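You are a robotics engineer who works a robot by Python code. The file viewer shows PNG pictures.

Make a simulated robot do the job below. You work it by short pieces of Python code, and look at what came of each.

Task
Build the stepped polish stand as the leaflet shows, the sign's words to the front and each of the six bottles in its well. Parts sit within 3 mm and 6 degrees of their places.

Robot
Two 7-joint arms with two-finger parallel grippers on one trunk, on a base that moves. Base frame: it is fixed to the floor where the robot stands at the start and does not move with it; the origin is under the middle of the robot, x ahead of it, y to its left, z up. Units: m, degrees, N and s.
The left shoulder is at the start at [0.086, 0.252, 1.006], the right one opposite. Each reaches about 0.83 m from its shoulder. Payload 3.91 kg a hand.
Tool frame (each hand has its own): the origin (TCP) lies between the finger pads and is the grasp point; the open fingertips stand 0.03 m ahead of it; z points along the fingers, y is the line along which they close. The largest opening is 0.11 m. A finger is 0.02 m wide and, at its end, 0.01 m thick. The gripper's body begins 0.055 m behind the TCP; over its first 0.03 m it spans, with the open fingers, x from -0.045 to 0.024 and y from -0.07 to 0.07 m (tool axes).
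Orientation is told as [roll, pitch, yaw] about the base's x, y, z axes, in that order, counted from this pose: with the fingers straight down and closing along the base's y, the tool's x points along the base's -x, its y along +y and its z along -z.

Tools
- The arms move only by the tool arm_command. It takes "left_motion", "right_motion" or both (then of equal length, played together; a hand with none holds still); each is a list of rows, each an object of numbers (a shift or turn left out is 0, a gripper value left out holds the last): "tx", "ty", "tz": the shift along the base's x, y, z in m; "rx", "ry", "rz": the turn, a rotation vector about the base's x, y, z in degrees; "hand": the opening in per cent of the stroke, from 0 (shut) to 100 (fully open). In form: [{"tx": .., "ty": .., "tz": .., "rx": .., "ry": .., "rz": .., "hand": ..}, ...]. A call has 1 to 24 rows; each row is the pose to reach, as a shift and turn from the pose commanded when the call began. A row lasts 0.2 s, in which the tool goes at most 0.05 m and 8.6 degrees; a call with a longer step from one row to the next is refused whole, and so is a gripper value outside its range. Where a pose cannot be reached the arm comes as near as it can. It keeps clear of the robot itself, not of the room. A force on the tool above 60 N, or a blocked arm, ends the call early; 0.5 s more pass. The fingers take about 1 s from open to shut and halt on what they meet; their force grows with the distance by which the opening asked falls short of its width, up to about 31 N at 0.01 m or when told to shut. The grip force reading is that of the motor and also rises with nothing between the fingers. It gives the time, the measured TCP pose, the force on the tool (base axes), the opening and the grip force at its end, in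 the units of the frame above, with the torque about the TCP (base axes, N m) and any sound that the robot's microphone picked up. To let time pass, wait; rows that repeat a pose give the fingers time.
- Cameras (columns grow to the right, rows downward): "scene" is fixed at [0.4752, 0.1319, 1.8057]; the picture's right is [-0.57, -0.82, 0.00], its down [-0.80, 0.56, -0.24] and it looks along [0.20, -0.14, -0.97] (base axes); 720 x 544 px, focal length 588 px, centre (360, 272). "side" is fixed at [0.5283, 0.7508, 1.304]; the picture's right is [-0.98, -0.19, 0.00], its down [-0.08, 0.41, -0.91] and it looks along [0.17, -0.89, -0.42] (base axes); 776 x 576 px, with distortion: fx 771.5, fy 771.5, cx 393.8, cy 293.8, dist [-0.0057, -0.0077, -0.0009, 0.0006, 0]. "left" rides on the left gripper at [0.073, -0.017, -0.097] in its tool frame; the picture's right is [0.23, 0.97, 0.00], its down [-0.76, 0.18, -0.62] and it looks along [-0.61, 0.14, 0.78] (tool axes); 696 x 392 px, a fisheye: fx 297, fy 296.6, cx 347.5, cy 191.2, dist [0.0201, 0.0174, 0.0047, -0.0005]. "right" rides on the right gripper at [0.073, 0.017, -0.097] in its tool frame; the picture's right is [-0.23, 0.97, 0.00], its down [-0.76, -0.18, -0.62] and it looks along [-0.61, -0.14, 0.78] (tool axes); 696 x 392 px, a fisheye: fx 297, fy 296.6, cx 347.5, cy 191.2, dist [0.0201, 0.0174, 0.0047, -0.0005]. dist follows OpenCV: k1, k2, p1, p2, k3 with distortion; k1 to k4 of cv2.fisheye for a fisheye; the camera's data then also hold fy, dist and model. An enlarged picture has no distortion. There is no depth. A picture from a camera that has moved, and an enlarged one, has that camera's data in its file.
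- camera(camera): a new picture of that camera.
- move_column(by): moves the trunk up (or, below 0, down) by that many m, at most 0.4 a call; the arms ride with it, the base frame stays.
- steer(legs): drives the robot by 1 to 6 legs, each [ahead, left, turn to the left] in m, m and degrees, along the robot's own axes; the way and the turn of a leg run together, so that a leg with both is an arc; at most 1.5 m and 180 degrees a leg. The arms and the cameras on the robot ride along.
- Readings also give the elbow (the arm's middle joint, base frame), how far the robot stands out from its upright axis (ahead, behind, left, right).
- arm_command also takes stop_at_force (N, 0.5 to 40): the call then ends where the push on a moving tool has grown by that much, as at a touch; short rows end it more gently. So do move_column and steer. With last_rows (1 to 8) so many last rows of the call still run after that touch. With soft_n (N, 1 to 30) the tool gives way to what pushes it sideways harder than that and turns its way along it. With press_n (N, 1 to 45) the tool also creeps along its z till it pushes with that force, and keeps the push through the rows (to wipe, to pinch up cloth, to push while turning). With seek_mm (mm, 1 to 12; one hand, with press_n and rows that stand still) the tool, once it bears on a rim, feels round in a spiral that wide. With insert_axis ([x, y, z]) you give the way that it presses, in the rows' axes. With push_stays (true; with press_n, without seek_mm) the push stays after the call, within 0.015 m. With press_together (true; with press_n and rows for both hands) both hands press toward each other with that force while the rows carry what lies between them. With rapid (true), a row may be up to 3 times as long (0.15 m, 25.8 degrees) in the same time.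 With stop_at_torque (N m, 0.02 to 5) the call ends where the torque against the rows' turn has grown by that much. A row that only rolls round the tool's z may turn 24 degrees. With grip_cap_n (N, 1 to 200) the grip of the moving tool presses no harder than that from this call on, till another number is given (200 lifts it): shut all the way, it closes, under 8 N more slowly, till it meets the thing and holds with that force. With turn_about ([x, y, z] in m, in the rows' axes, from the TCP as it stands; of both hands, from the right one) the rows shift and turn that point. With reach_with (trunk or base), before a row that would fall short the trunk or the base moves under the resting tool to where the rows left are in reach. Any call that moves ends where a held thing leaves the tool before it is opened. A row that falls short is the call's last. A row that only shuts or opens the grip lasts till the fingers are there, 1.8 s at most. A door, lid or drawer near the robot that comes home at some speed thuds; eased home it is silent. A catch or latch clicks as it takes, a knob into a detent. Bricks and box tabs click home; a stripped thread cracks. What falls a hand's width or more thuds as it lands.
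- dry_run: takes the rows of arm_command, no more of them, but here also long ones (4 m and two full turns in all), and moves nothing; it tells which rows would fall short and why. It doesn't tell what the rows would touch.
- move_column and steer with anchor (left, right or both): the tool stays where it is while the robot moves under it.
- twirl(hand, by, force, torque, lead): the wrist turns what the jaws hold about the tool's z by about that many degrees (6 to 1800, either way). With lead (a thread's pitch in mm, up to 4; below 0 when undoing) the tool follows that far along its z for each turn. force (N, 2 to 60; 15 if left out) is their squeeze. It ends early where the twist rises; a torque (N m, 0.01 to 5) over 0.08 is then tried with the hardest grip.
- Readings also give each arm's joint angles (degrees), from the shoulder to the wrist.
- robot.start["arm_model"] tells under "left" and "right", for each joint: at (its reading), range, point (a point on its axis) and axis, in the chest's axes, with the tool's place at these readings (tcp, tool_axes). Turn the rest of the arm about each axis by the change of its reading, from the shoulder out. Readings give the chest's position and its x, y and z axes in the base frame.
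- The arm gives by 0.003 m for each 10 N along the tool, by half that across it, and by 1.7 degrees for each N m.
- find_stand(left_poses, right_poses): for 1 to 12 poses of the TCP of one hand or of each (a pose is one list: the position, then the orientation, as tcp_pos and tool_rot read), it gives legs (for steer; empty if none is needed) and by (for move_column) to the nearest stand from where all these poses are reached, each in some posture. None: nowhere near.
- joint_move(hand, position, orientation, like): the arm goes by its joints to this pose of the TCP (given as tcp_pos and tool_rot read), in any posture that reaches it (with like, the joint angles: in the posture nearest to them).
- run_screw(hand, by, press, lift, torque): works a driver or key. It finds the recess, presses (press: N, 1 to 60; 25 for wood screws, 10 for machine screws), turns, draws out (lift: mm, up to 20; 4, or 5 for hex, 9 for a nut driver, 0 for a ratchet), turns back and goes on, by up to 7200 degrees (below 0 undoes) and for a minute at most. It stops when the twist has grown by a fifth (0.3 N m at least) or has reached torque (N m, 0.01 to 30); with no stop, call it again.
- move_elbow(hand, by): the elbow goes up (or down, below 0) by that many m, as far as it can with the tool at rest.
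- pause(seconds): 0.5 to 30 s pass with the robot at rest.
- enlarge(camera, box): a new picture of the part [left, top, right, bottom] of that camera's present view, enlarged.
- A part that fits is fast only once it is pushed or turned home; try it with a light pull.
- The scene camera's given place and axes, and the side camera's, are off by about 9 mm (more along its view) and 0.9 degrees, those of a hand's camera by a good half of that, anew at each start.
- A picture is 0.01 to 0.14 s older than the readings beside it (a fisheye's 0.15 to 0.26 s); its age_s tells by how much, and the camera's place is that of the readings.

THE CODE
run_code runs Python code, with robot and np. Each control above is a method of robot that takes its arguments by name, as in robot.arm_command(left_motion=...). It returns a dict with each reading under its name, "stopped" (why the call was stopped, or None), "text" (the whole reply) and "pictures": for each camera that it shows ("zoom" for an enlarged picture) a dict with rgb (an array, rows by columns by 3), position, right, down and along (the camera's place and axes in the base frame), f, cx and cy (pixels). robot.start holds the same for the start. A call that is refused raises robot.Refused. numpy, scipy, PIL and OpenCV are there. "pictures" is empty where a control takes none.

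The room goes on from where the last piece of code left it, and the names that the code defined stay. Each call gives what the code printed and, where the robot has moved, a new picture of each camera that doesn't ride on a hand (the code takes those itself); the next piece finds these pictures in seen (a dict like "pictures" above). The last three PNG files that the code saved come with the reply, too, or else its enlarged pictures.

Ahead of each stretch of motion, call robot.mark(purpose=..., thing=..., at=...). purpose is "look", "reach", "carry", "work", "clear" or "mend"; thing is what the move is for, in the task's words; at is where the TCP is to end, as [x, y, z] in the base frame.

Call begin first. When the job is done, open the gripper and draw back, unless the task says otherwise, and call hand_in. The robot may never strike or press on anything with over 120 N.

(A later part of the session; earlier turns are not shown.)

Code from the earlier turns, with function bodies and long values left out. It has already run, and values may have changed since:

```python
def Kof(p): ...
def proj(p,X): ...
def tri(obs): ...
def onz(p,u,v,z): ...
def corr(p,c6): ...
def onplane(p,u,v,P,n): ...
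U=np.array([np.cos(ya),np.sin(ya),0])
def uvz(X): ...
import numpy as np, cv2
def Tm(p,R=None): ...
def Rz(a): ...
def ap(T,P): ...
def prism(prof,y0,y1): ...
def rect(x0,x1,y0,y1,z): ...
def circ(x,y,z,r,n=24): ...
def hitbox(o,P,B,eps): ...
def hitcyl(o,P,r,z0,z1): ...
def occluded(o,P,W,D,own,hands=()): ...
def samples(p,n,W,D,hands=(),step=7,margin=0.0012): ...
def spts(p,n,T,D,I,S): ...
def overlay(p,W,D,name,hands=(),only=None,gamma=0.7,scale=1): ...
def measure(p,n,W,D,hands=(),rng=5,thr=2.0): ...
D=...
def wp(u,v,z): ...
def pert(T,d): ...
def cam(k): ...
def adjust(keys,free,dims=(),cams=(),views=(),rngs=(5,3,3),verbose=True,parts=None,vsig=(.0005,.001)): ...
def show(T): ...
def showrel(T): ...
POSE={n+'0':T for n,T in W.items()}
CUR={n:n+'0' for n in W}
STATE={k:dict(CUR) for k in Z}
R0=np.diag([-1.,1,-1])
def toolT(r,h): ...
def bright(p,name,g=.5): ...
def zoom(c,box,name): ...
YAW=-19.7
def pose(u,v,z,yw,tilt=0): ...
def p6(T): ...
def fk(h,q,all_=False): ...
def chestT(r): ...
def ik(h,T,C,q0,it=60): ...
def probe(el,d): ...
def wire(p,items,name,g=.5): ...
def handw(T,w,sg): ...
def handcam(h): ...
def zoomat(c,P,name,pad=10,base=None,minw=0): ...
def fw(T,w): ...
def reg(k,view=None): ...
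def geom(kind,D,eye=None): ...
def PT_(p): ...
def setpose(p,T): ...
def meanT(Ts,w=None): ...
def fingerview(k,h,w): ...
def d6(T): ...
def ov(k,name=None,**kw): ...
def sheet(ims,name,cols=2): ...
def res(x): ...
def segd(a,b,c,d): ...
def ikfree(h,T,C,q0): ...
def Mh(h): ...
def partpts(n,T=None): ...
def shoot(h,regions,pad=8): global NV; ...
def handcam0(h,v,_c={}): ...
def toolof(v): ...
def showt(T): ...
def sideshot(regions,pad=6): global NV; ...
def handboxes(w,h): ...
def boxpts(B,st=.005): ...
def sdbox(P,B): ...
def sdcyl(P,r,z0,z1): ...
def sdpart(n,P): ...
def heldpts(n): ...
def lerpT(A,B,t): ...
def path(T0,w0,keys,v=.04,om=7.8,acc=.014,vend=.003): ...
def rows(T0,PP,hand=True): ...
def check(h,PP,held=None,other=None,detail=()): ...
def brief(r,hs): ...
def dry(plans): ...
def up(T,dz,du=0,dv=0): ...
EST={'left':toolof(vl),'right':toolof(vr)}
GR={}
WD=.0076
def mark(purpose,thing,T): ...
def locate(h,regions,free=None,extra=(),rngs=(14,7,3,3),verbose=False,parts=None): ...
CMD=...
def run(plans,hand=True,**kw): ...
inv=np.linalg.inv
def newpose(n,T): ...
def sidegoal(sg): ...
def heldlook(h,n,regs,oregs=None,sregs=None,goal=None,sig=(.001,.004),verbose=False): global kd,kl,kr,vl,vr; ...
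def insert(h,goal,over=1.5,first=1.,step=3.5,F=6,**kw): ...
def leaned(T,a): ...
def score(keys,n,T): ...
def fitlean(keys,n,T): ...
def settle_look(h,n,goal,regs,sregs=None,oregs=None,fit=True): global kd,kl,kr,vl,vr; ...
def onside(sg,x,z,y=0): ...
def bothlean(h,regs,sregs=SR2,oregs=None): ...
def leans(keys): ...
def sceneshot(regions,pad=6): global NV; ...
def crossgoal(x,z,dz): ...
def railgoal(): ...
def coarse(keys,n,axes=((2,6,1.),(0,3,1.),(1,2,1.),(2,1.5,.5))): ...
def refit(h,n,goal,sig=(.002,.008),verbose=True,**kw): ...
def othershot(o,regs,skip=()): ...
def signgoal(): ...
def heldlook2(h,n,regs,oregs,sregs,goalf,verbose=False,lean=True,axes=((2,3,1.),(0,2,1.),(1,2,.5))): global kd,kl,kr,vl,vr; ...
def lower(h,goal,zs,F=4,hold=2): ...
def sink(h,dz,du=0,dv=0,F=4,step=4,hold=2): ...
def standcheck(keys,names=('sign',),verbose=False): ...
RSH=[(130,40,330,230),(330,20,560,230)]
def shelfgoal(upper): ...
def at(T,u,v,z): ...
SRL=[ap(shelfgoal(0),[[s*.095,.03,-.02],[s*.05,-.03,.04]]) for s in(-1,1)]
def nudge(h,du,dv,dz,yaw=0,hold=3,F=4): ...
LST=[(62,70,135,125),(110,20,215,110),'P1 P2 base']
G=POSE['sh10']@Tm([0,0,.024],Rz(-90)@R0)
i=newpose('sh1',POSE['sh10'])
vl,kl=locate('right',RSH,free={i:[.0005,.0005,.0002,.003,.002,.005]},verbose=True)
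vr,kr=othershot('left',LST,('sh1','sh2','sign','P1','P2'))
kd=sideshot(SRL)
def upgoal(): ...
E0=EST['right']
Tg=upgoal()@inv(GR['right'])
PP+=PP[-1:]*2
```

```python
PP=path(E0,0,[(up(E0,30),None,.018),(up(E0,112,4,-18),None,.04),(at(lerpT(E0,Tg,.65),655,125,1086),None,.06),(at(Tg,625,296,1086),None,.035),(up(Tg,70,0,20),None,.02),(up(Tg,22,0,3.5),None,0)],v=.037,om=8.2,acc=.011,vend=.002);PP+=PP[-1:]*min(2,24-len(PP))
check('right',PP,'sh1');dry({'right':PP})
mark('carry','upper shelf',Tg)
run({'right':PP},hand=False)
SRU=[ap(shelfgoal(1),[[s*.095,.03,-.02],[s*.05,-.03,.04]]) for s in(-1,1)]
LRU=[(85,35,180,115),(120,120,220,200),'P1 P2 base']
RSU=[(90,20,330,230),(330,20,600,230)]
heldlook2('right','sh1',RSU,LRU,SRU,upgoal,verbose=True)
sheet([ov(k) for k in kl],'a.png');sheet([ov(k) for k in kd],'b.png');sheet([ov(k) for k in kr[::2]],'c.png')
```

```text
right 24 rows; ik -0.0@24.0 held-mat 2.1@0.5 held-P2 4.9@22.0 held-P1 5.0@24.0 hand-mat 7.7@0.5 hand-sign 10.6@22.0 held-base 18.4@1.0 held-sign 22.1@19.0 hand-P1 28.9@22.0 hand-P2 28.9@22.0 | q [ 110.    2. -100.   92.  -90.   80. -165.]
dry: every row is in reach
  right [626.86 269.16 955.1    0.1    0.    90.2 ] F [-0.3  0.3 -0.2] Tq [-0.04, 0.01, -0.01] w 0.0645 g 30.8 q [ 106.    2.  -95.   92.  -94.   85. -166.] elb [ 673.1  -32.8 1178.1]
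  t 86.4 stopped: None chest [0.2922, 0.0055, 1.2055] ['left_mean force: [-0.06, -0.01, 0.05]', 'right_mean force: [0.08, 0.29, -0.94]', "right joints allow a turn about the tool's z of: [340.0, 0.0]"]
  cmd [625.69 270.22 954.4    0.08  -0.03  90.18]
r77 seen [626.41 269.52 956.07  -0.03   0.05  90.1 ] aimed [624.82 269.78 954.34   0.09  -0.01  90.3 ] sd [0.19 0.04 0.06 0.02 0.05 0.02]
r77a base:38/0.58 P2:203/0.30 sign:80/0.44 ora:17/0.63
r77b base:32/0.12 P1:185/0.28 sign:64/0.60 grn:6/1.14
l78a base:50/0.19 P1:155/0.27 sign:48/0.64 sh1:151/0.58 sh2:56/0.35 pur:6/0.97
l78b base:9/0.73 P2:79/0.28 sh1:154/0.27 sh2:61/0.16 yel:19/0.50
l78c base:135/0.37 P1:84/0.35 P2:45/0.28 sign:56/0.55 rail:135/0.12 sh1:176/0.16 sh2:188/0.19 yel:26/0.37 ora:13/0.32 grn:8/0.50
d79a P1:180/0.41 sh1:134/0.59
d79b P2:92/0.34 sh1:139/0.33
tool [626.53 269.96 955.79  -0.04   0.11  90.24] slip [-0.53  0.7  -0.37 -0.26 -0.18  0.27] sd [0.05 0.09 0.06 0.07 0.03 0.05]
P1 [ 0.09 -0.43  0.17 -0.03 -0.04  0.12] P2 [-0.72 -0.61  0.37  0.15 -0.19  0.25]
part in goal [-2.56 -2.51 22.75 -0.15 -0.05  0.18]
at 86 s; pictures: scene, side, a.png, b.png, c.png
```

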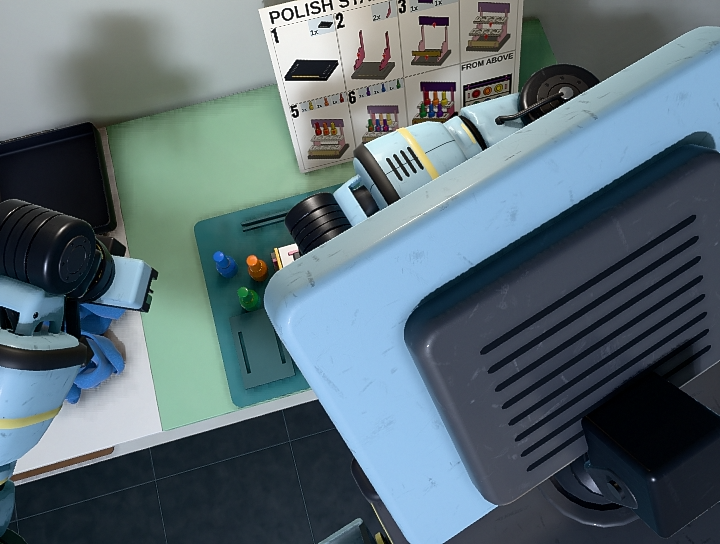

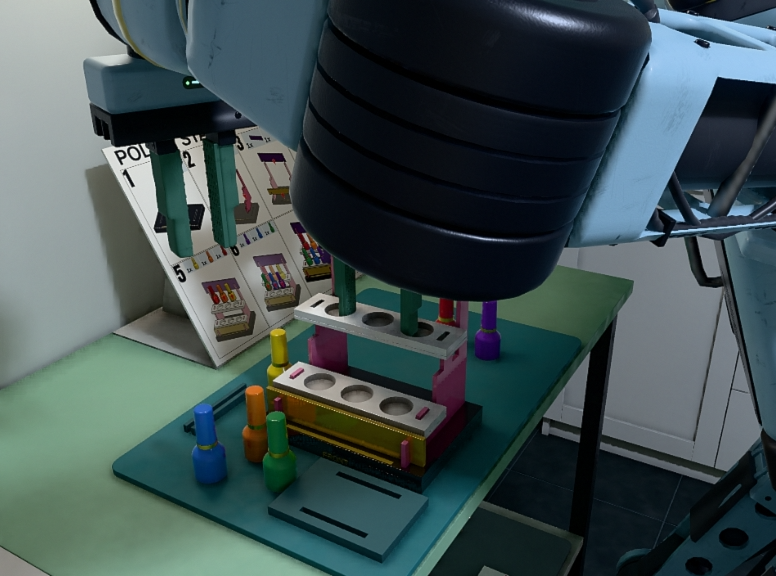

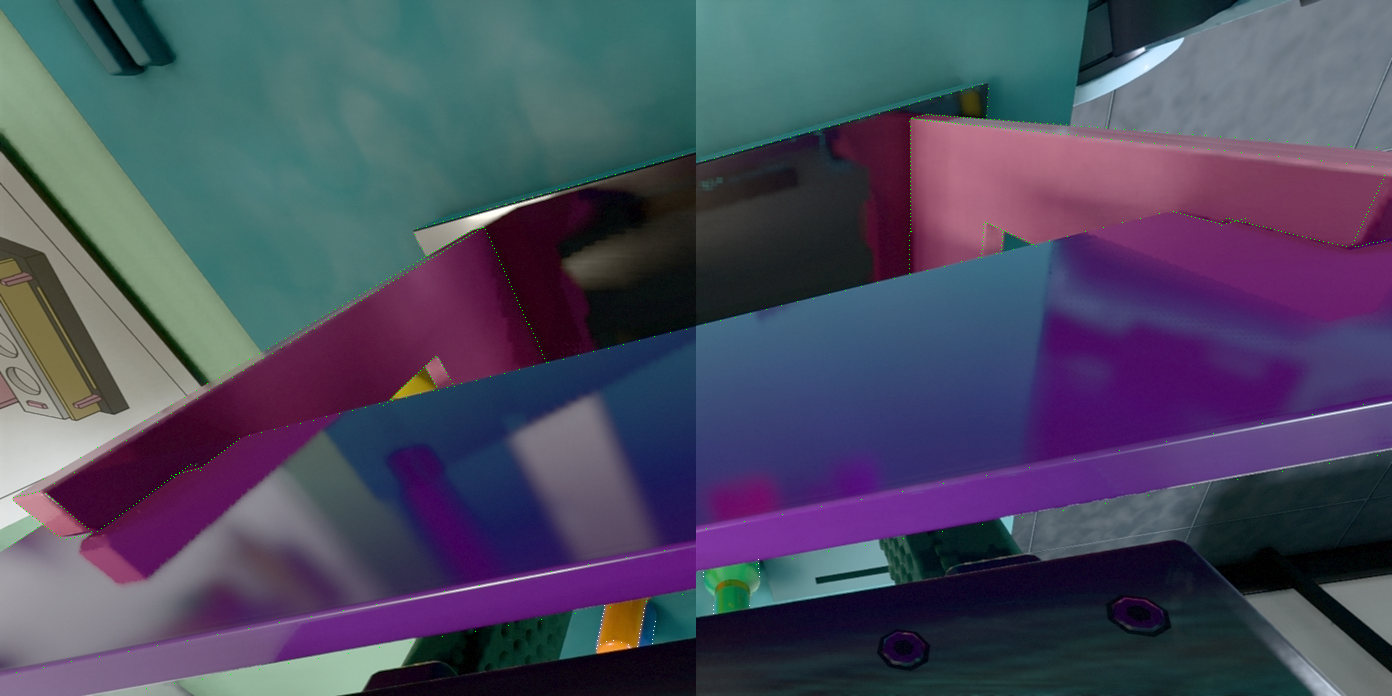

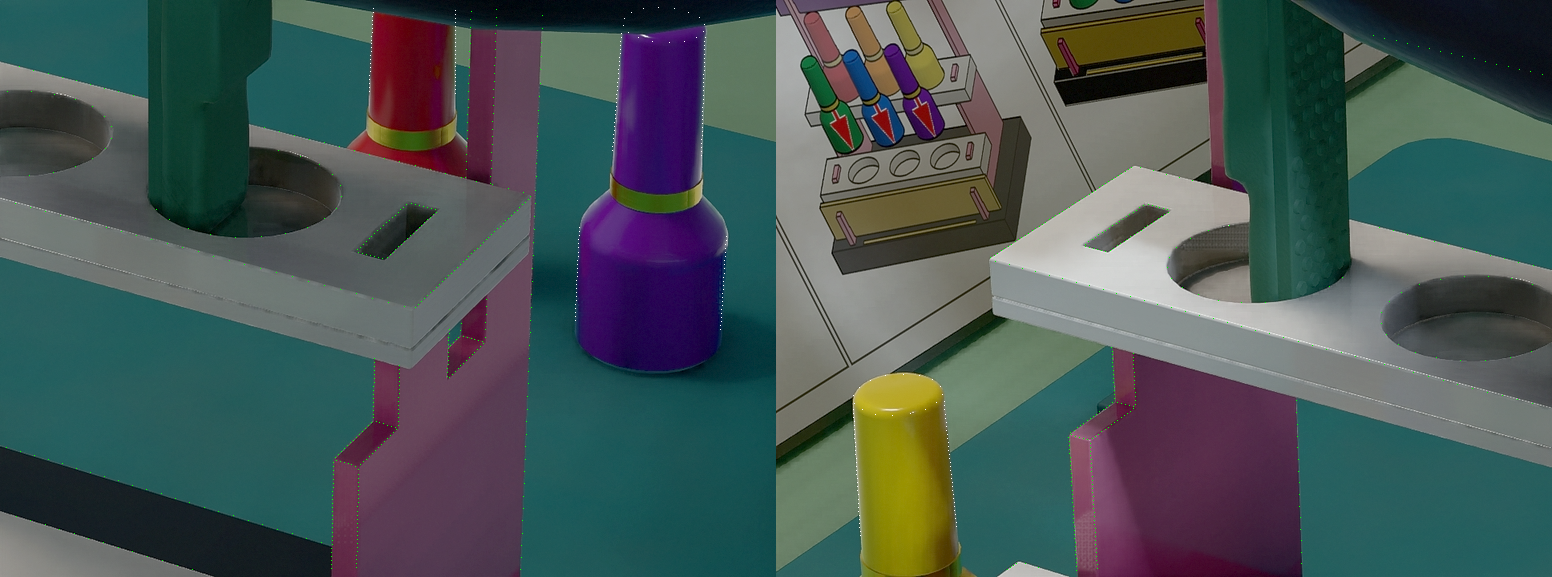

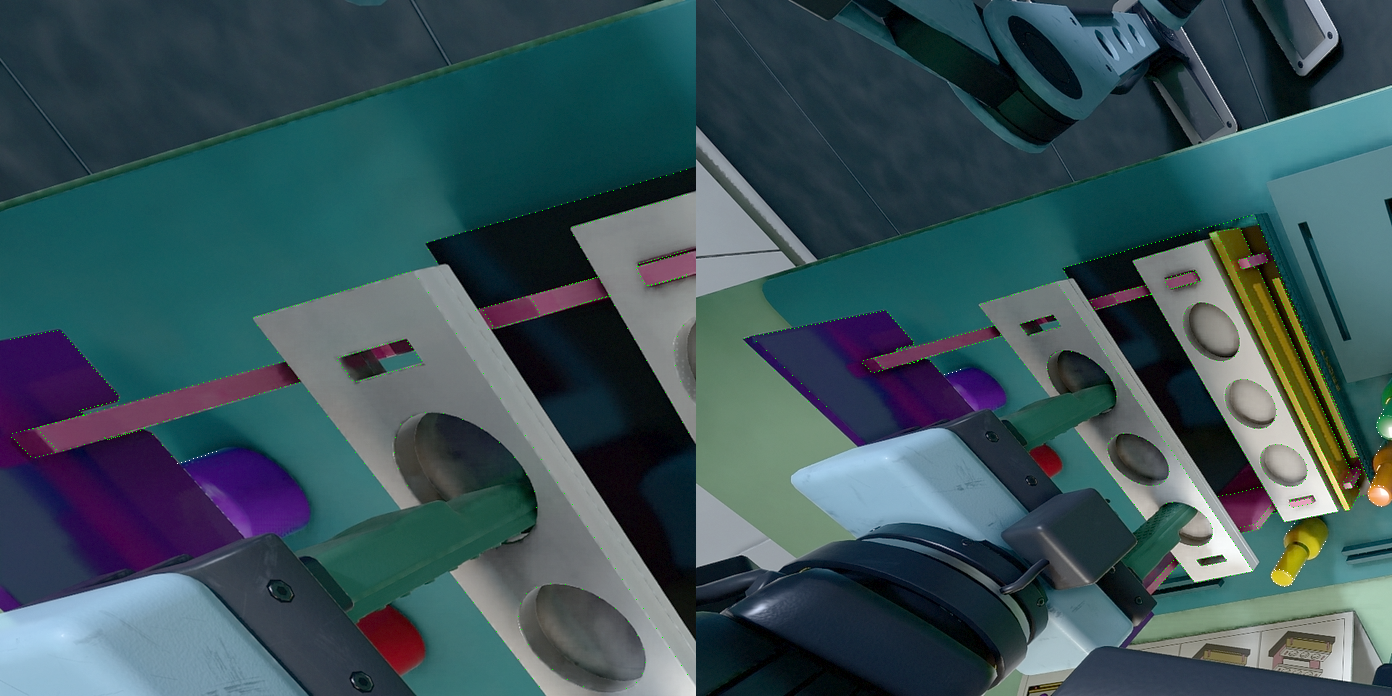

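```python
nudge('right',-2.45,-2.45,-5.2)
heldlook2('right','sh1',RSU,LRU,SRU,upgoal,verbose=True)
sheet([ov(k) for k in kr[:2]],'c.png')
```

```text
right [622.59 267.74 949.7    0.1    0.    90.2 ] F [-0.2 -0.2 -1.1] Tq [-0.01, 0.0, 0.0] w 0.0645 g 31.3 q [ 106.    2.  -96.   93.  -94.   84. -165.] elb [ 673.1  -36.3 1173. ]
  t 87.6 stopped: None chest [0.2922, 0.0055, 1.2055] ['left_mean force: [-0.16, 0.19, 0.14]', 'right_mean force: [0.3, -0.19, -0.95]', "right joints allow a turn about the tool's z of: [340.0, 0.0]"]
  cmd [623.24 267.77 949.2    0.08  -0.03  90.18]
r80 seen [623.22 267.25 950.11   0.03   0.15  90.24] aimed [624.08 267.51 950.59  -0.04   0.11  90.24] sd [0.16 0.04 0.04 0.02 0.04 0.02]
r80a base:39/1.26 P2:197/0.26 sign:60/0.24 sh1:27/1.69
r80b base:37/0.40 P1:186/0.33 sign:63/0.38 sh1:24/0.70
l81a base:48/0.16 P1:154/0.33 sign:46/1.25 sh1:157/0.55 sh2:56/0.54
l81b base:9/0.49 P2:74/0.35 sh1:156/0.18 sh2:61/0.35 yel:19/0.17
l81c base:133/0.40 P1:84/0.41 P2:45/0.25 sign:51/0.84 rail:136/0.07 sh1:176/0.19 sh2:188/0.22 yel:26/0.32 ora:13/0.28 grn:8/0.49
d82a P1:146/0.30 sh1:138/0.83
d82b P2:113/0.35 sh1:135/0.40
tool [623.1  267.22 950.06  -0.06   0.17  90.22] slip [ 0.12 -0.58  0.18 -0.02 -0.13 -0.1 ] sd [0.04 0.06 0.04 0.07 0.03 0.04]
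P1 [ 0.15 -0.41  0.11  0.01 -0.04  0.14] P2 [-0.67 -0.71  0.44  0.18 -0.2   0.32]
part in goal [ 0.96 -0.39 17.18 -0.1  -0.16  0.06]
at 88 s; pictures: scene, side, c.png
```

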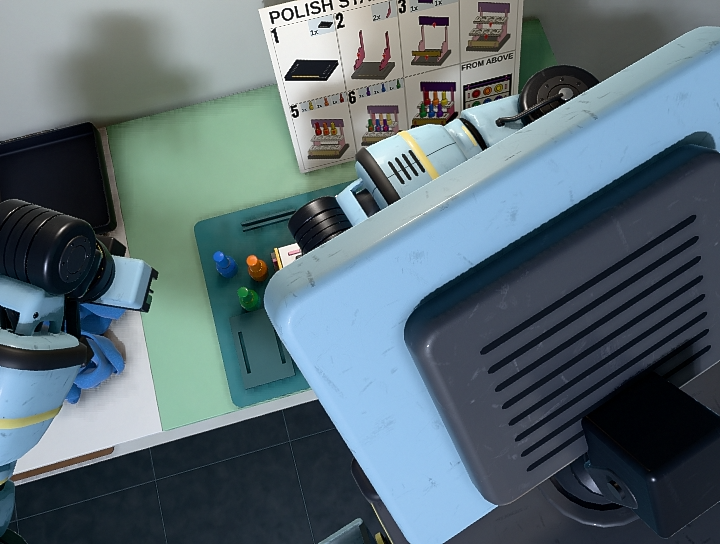

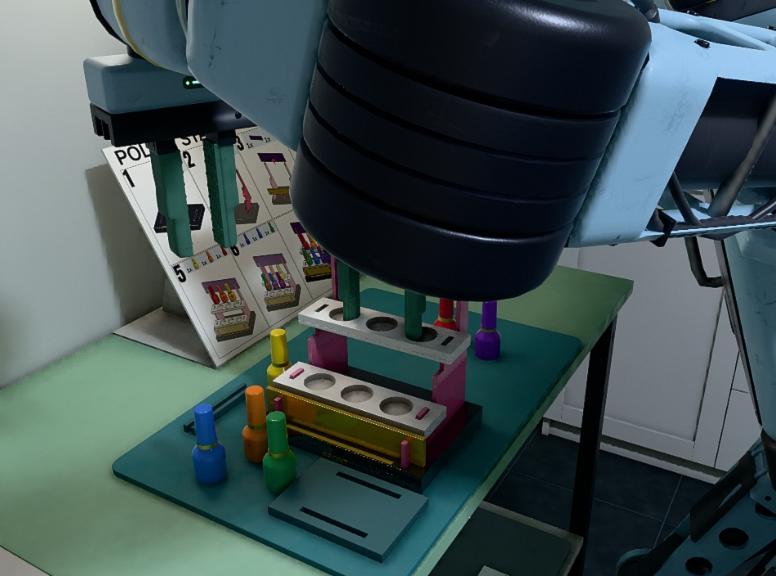

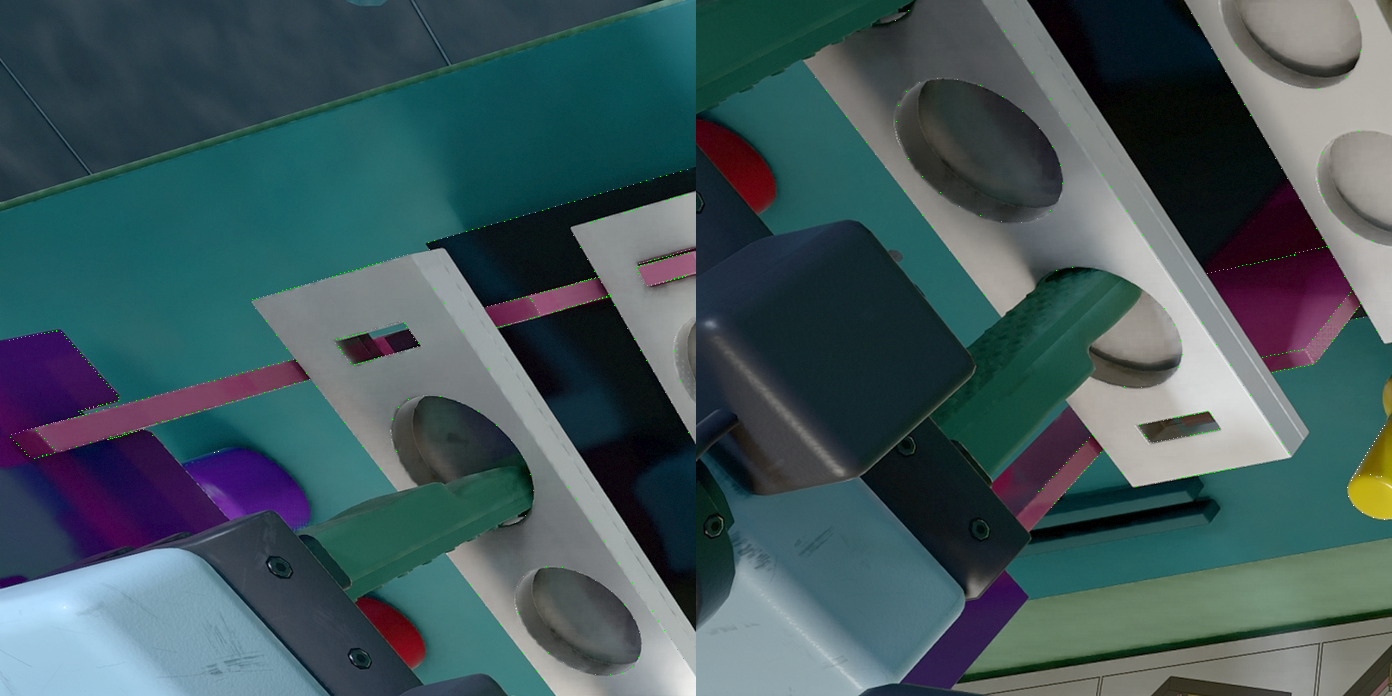

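```python
nudge('right',.85,-.25,-.6,hold=2)
heldlook2('right','sh1',RSU,LRU,SRU,upgoal)
ov(kr[0],'c.png')
```

```text
right [622.19 267.07 948.8    0.1    0.    90.2 ] F [ 0.5 -0.5 -1.7] Tq [-0.02, 0.01, -0.04] w 0.0645 g 31.0 q [ 106.    2.  -96.   92.  -94.   84. -165.] elb [ 673.8  -34.8 1173.2]
  t 88.6 stopped: None chest [0.2922, 0.0055, 1.2055] ['left_mean force: [0.17, 0.06, 0.23]', 'right_mean force: [0.19, -0.02, -1.1]', "right joints allow a turn about the tool's z of: [340.0, 0.0]"]
  cmd [624.09 267.52 948.6    0.08  -0.03  90.18]
r83 seen [623.68 267.21 948.8    0.01   0.14  90.24] aimed [623.95 266.97 949.46  -0.06   0.17  90.22] sd [0.16 0.04 0.04 0.02 0.04 0.02]
tool [623.71 267.25 948.61   0.01   0.17  90.23] slip [ 0.23 -0.1   0.17 -0.01  0.08 -0.  ] sd [0.04 0.05 0.04 0.07 0.03 0.04]
P1 [ 0.14 -0.42  0.12  0.03 -0.08  0.15] P2 [-0.68 -0.79  0.46  0.18 -0.21  0.36]
part in goal [ 0.58 -0.47 15.85 -0.11 -0.14  0.08]
at 89 s; pictures: scene, side, c.png
```

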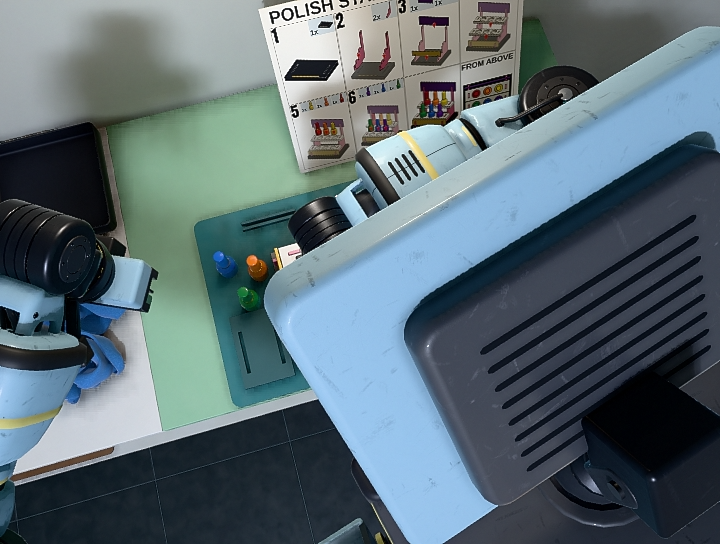

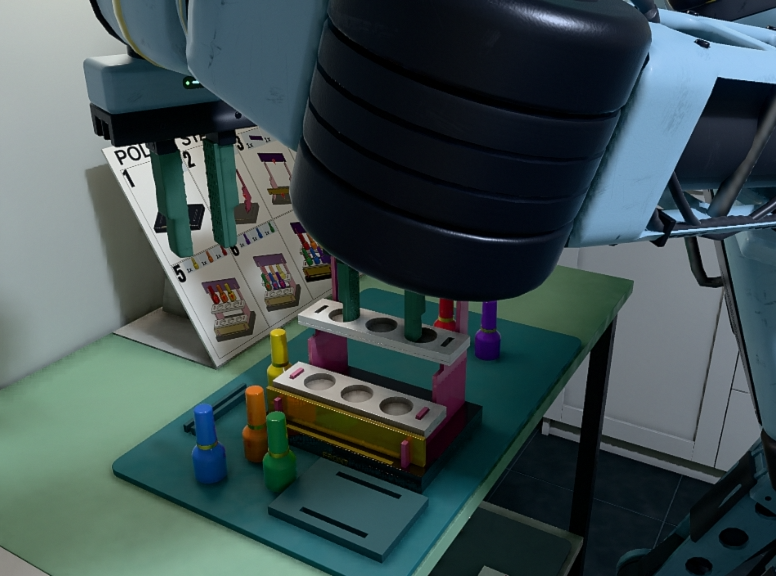

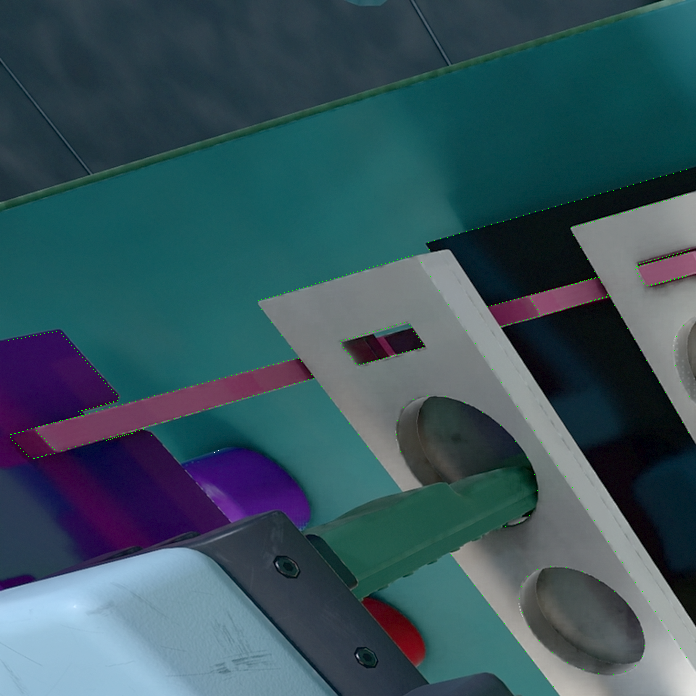

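```python
def sink(h,dz,du=0,dv=0,F=4,step=4,hold=2,pre=(1.,)):
    E=EST[h];zs=list(pre)+list(np.linspace(3,dz-1,int(np.ceil((dz-4)/step))+1))+[dz]
    PP=[(up(E,-z,du,dv),0) for z in zs];PP+=PP[-1:]*hold
    r=run({h:PP},hand=False,stop_at_force=F)
    if r['stopped']:
        EST[h]=up(E,0,du,dv);EST[h][2,3]=r[h+'_tcp_pos'][2];CMD[h][2,3]=EST[h][2,3]
    return r
r=sink('right',15.7,.55,-.35,pre=(0,.4,1.4),F=3.5)
heldlook2('right','sh1',RSU,LRU,SRU,upgoal)
sheet([ov(k) for k in kd],'b.png');ov(kr[0],'c.png')
```

```text
right [624.15 266.92 932.7    0.     0.    90.2 ] F [-0.7 -0.1  0.9] Tq [-0.02, -0.06, -0.01] w 0.0645 g 31.1 q [ 104.    2.  -97.   92.  -96.   83. -165.] elb [ 671.6  -35.5 1165.2]
  t 90.8 stopped: None chest [0.292, 0.0055, 1.2055] ['left_mean force: [-0.03, -0.16, -0.05]', 'right_mean force: [-0.77, -0.35, 0.22]', "right joints allow a turn about the tool's z of: [350.0, 0.0]"]
  cmd [624.64 267.17 932.9    0.08  -0.03  90.18]
r86 seen [624.62 266.93 933.33  -0.22   0.15  90.23] aimed [624.26 266.9  932.91   0.01   0.17  90.23] sd [0.16 0.05 0.06 0.02 0.04 0.02]
tool [624.76 267.04 932.91  -0.17   0.2   90.17] slip [ 0.05  0.03  0.28 -0.14 -0.05  0.08] sd [0.04 0.04 0.04 0.07 0.03 0.04]
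P1 [ 0.05 -0.41  0.09 -0.11 -0.11  0.14] P2 [-0.75 -0.75  0.36  0.05 -0.18  0.33]
part in goal [-0.3  -0.13  0.49 -0.23 -0.02  0.14]
at 91 s; pictures: scene, side, b.png, c.png
```

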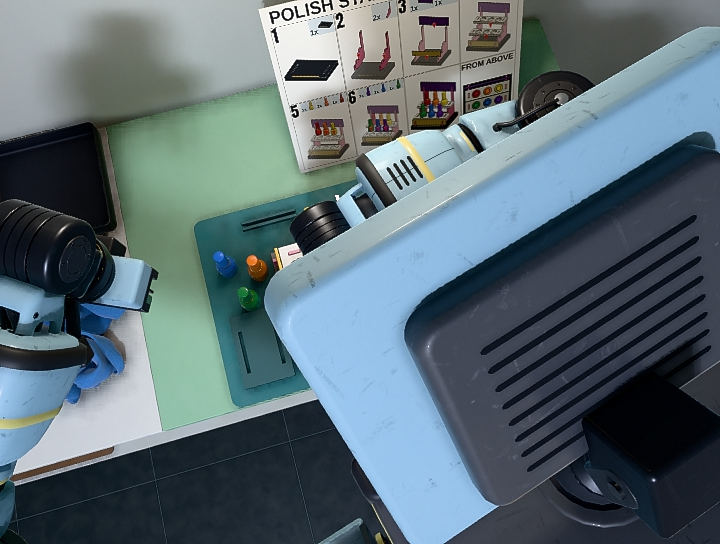

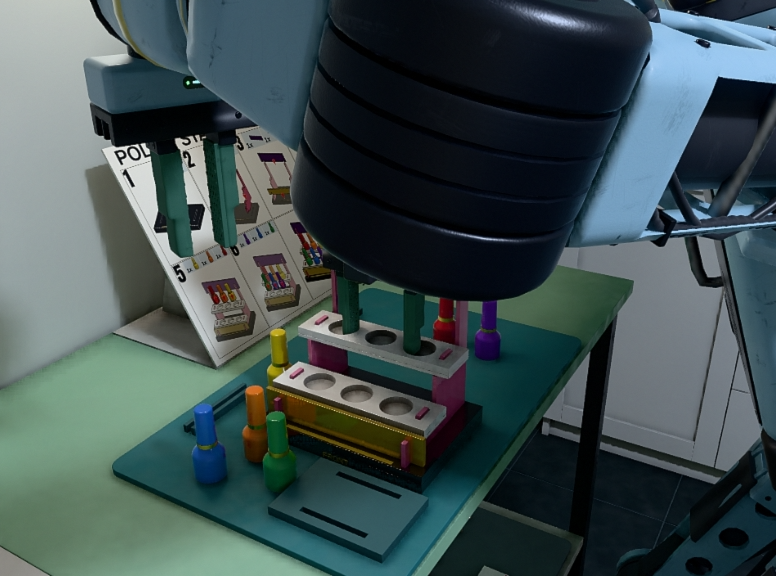

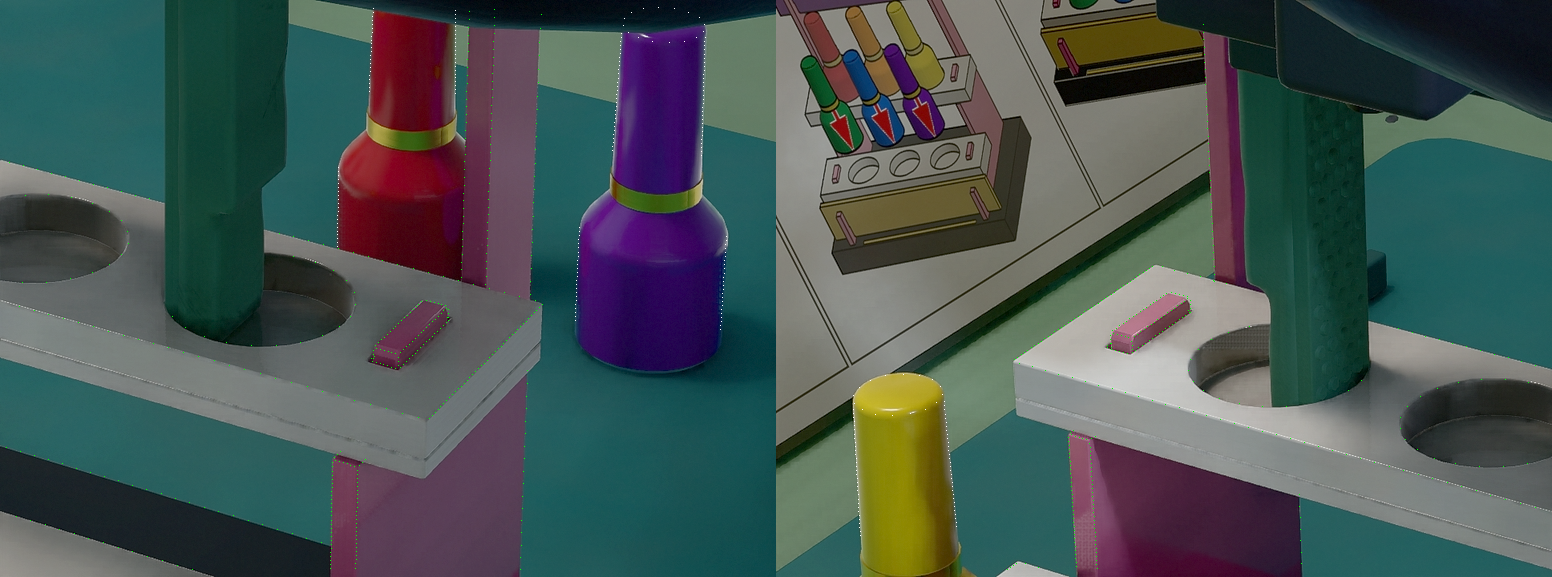

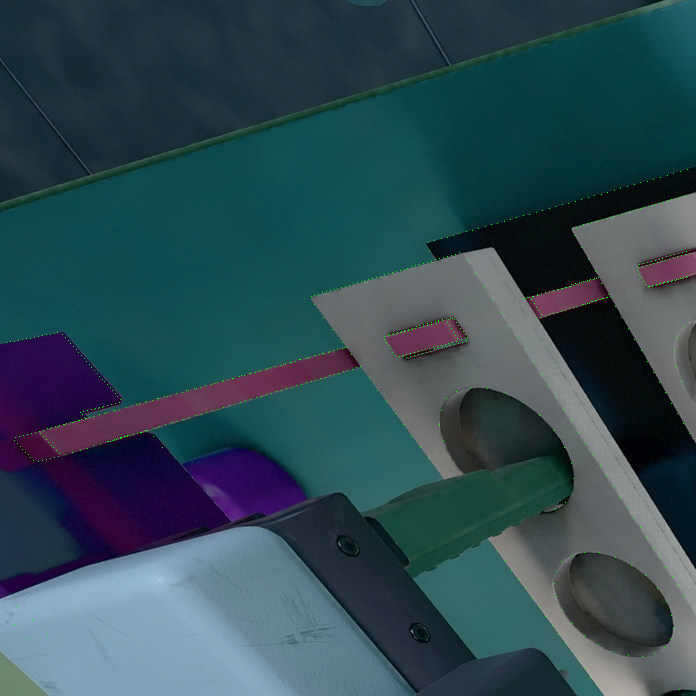

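```python
E0=EST['right']
mark('clear','upper shelf',up(E0,100,0,20))
run({'right':[(E0,.062),(E0,.067),(E0,.082)]})
vr,kr=othershot('left',LST,('sh1','sh2','sign','P1','P2'));kd=sideshot(SRL+SRU);standcheck(kr+kd,('sign','sh2','sh1'))
def bgrasp(n,yw,z=82): return Tm(POSE[CUR[n]][:3,3]+[0,0,z/1e3],Rz(YAW+yw)@R0)
def well(n,q):
    T=POSE[CUR[n]];a=T[:3,0]*np.sign(T[:3,0]@U);return Tm(T[:3,3]+a*q*D['wp']/1e3-[0,0,WD])
WELL=dict(red=('sh1',1),ora=('sh1',0),yel=('sh1',-1),grn=('sh2',1),blu=('sh2',0),pur=('sh2',-1))
fr={}
for b in('red','pur'):
    i=newpose(b,POSE[CUR[b]]);fr[i]=[.001,.001,.0001,1e-5,1e-5,1e-5]
    for k in kd+kr: STATE[k][b]=i
adjust(kd+kr,fr,rngs=(6,3));print([showrel(inv(POSE[b+'0'])@POSE[CUR[b]])[:3] for b in('red','pur')]);CUR.update(red='red0',pur='pur0')
G=bgrasp('red',0)
PP=path(E0,.082,[(up(E0,26),None,.012),(up(E0,70,0,20),None,.02),(at(E0,627,292,1082),None,.03),(at(lerpT(E0,G,.6),640,120,1082),.04,.06),(up(G,60),.036,.03),(G,.034,0)],vend=.002);PP+=PP[-1:]
check('right',PP,detail=['hand-sign','hand-red','hand-sh1']);dry({'right':PP})
def bestyaw(h,n,w=.034,z=82):
    out=[]
    for yw in range(-180,31,15):
        P=ap(bgrasp(n,yw,z),boxpts(handboxes(w,h)));d={a:sdpart(a,P).min()*1e3 for a in CUR if a!=n};a=min(d,key=d.get);out.append('%d:%s %.0f'%(yw,a,d[a]))
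    print(n,', '.join(out))
for b in('yel','ora','grn','blu'): bestyaw('left',b)
```

```text
right [624.15 266.92 932.7    0.     0.    90.2 ] F [-0.2 -0.1  0.3] Tq [0.03, 0.0, 0.0] w 0.0822 g 0.0 q [ 104.    2.  -97.   92.  -96.   83. -165.] elb [ 671.6  -35.5 1165.2]
  t 91.6 stopped: None chest [0.2921, 0.0055, 1.2055] ['left_mean force: [0.07, 0.21, -0.24]', 'right_mean force: [-0.33, -0.17, 0.56]', "right joints allow a turn about the tool's z of: [350.0, 0.0]"]
  cmd [624.64 267.17 932.9    0.08  -0.03  90.18]
P1 [ 0.39 -0.2  -0.    0.   -0.03  0.11] P2 [-0.76 -0.57  0.38  0.28 -0.16  0.26]
  sign in base [ -0.37 -55.75 138.93  -0.55  -0.11   0.64]
  sh2 in base [-0.39 28.76 39.6   0.   -0.    0.37]
  sh1 in base [   0.3   -22.13   81.71    0.09    0.33 -179.35]
d90a 
d90b 
d90c red:26/0.37 pur:71/0.83
d90d 
l89a 
l89b 
l89c 
[array([-0.13, -0.03, -0.  ]), array([-0.16, -0.2 ,  0.  ])]
right 21 rows; ik -0.0@21.0 hand-sh1 4.7@0.5 hand-red 7.0@21.0 hand-sign 7.1@1.0 hand-P2 19.5@0.5 hand-P1 20.0@0.5 | q [ 103.   34. -105.  119. -104.   76.  -78.]
hand-sign [7, 7, 8, 8, 19, 31, 38, 41, 42, 46, 38, 36, 34, 34, 34, 34, 34, 36, 40, 47, 53, 61, 67, 75, 81, 86, 89, 94, 92, 91, 92, 97, 100, 103, 100, 97, 95, 94, 94, 94, 94, 94]
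hand-sh1 [5, 5, 10, 20, 35, 51, 70, 90, 109, 129, 136, 143, 143, 143, 143, 143, 144, 145, 147, 150, 150, 152, 152, 152, 149, 147, 142, 139, 134, 132, 132, 133, 132, 133, 131, 125, 123, 121, 120, 120, 120, 120]
hand-red [162, 165, 173, 178, 188, 199, 211, 223, 234, 245, 239, 233, 223, 214, 205, 197, 190, 184, 178, 174, 168, 163, 156, 150, 141, 132, 119, 106, 92, 78, 62, 47, 30, 14, 7, 7, 7, 7, 7, 7, 7, 7]
dry: every row is in reach
yel -180:sign -2, -165:sign 4, -150:sign 9, -135:sh1 8, -120:sh1 6, -105:sign 4, -90:sign -2, -75:sign 4, -60:sign 4, -45:sign 6, -30:sign 4, -15:sign 3, 0:sign -2, 15:sign -2, 30:sign -2
ora -180:P2 5, -165:P2 4, -150:P2 5, -135:grn 11, -120:grn 12, -105:grn 11, -90:grn 12, -75:grn 17, -60:blu 15, -45:P2 10, -30:P2 4, -15:P2 4, 0:P2 5, 15:P2 4, 30:P2 5
grn -180:ora 26, -165:ora 19, -150:ora 12, -135:ora 11, -120:ora 12, -105:ora 11, -90:ora 12, -75:ora 17, -60:ora 25, -45:ora 29, -30:ora 34, -15:ora 30, 0:ora 26, 15:ora 19, 30:ora 12
blu -180:ora 12, -165:ora 16, -150:ora 23, -135:ora 29, -120:ora 33, -105:grn 32, -90:ora 28, -75:ora 23, -60:ora 15, -45:ora 12, -30:ora 13, -15:ora 13, 0:ora 12, 15:ora 16, 30:ora 23
at 92 s; pictures: scene, side, 502_zoom.png, 503_zoom.png, 504_zoom.png
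```

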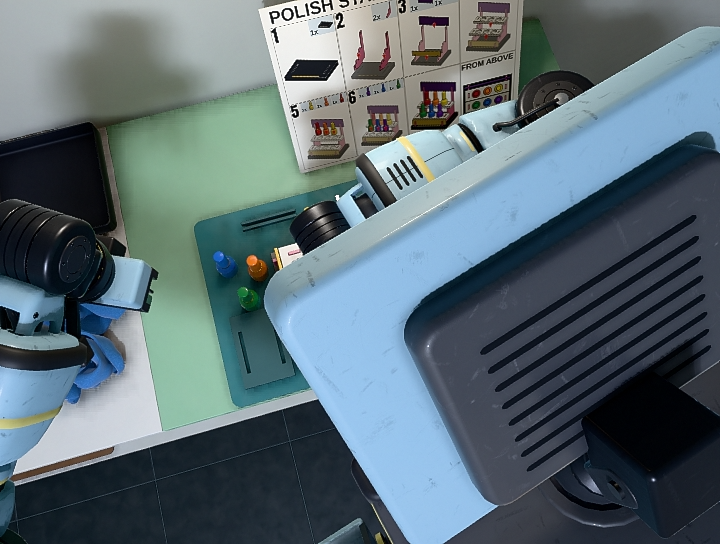

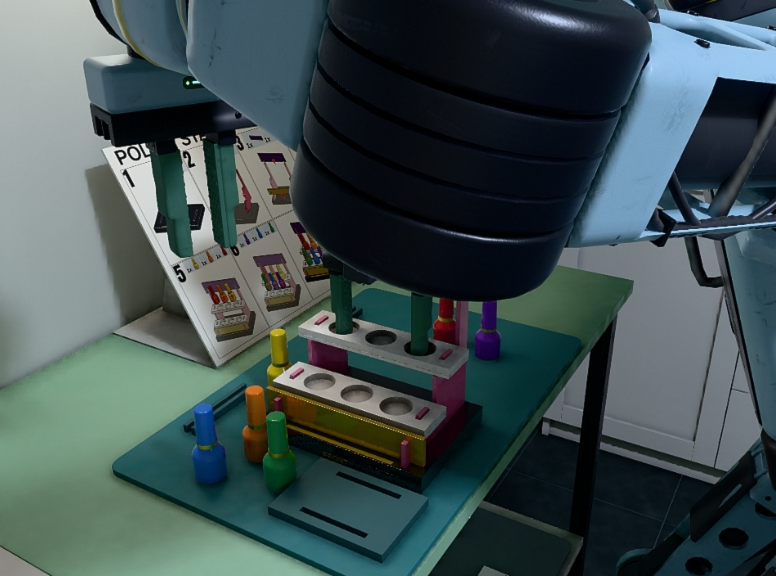

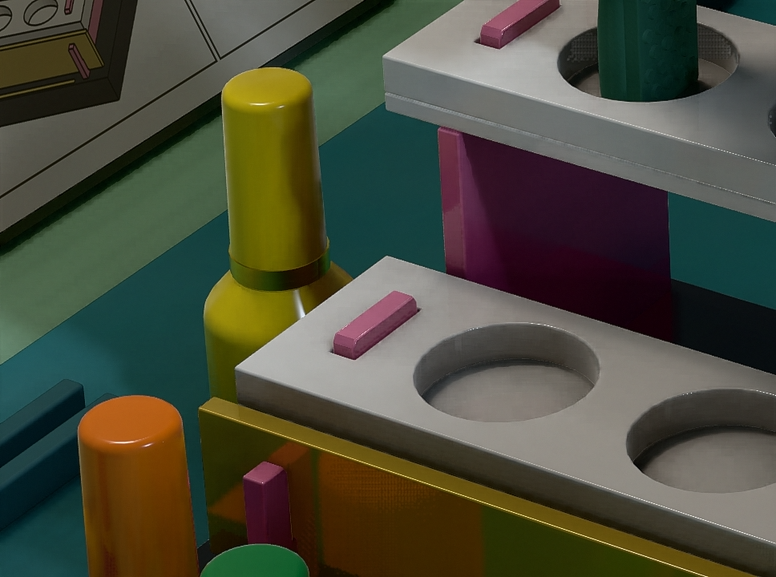

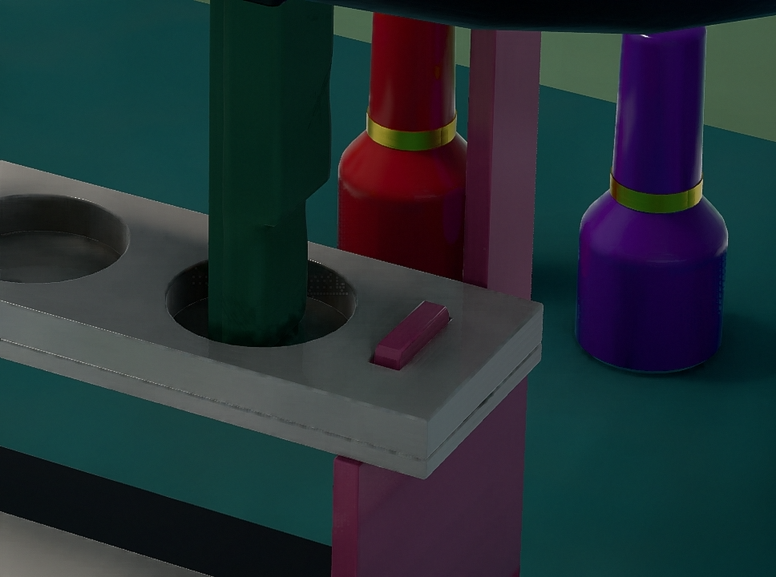

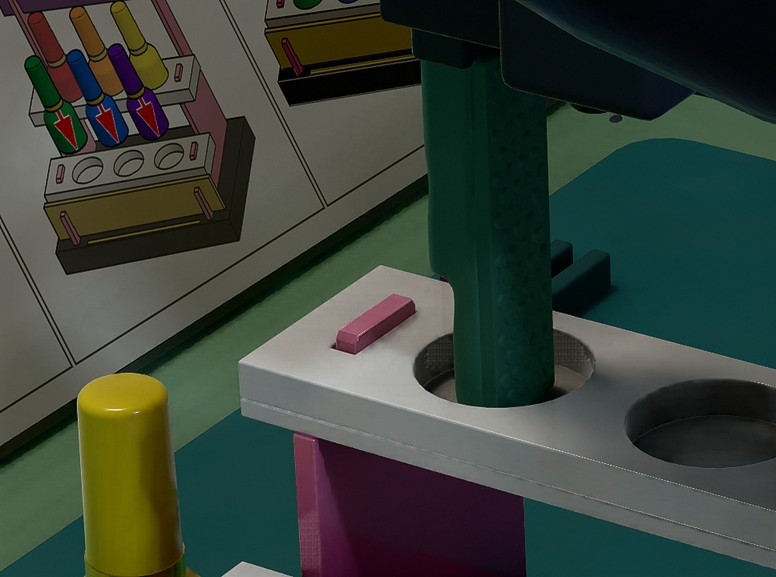

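```python
PP=path(E0,.082,[(up(E0,26),None,.012),(up(E0,70,0,20),None,.02),(at(E0,627,292,1082),None,.03),(at(lerpT(E0,G,.6),640,120,1082),.04,.06),(up(G,80),.036,.03),(up(G,35),.036,0)],vend=.002);PP+=PP[-1:]
mark('reach','red bottle',G)
run({'right':PP})
RB=[(240,0,420,200),(400,0,696,280)]
vl,kl=locate('right',RB,verbose=True)
print('tool in grasp',showrel(inv(G)@EST['right']))
vr,kr=othershot('left',LST,('sh1','sh2','sign','P1','P2'));kd=sideshot(SRL+SRU);standcheck(kr+kd+kl,('sign','sh2','sh1'))
sheet([ov(k) for k in kl],'a.png')
```

```text
right [639.8   78.46 922.3    0.2   -0.2    0.1 ] F [-0.5 -1.   0.6] Tq [-0.03, -0.01, 0.03] w 0.0381 g 0.0 q [ 105.   35. -101.  122. -101.   80.  -77.] elb [ 675.9 -224.4 1166.7]
  t 96.0 stopped: None chest [0.2944, 0.0072, 1.2041] ["right joints allow a turn about the tool's z of: [250.0, -90.0]"]
  cmd [640.74  77.92 923.27   0.25  -0.24   0.  ]
r91a red:44/0.72 pur:11/0.54
r91b base:90/0.57 P1:9/0.81 P2:43/0.48 sh1:110/0.35 red:20/0.84 pur:15/0.66 ora:13/0.93
r91 seen [641.53  77.73 922.67   0.19  -0.13   0.09] aimed [640.86  77.79 923.28  -0.     0.     0.  ] sd [0.23 0.21 0.23 0.07 0.07 0.05]
tool in grasp [ -0.67  -0.06 -34.38  -0.19  -0.13  -0.09]
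P1 [ 0.35 -0.2   0.04 -0.03 -0.01  0.12] P2 [-0.64 -0.54  0.24  0.11 -0.11  0.24]
  sign in base [ -0.42 -56.4  138.52  -0.5   -0.07   0.55]
  sh2 in base [-0.41 28.81 39.66  0.01  0.03  0.35]
  sh1 in base [   0.38  -21.96   81.77   -0.09    0.01 -179.62]
at 96 s; pictures: scene, side, a.png
```

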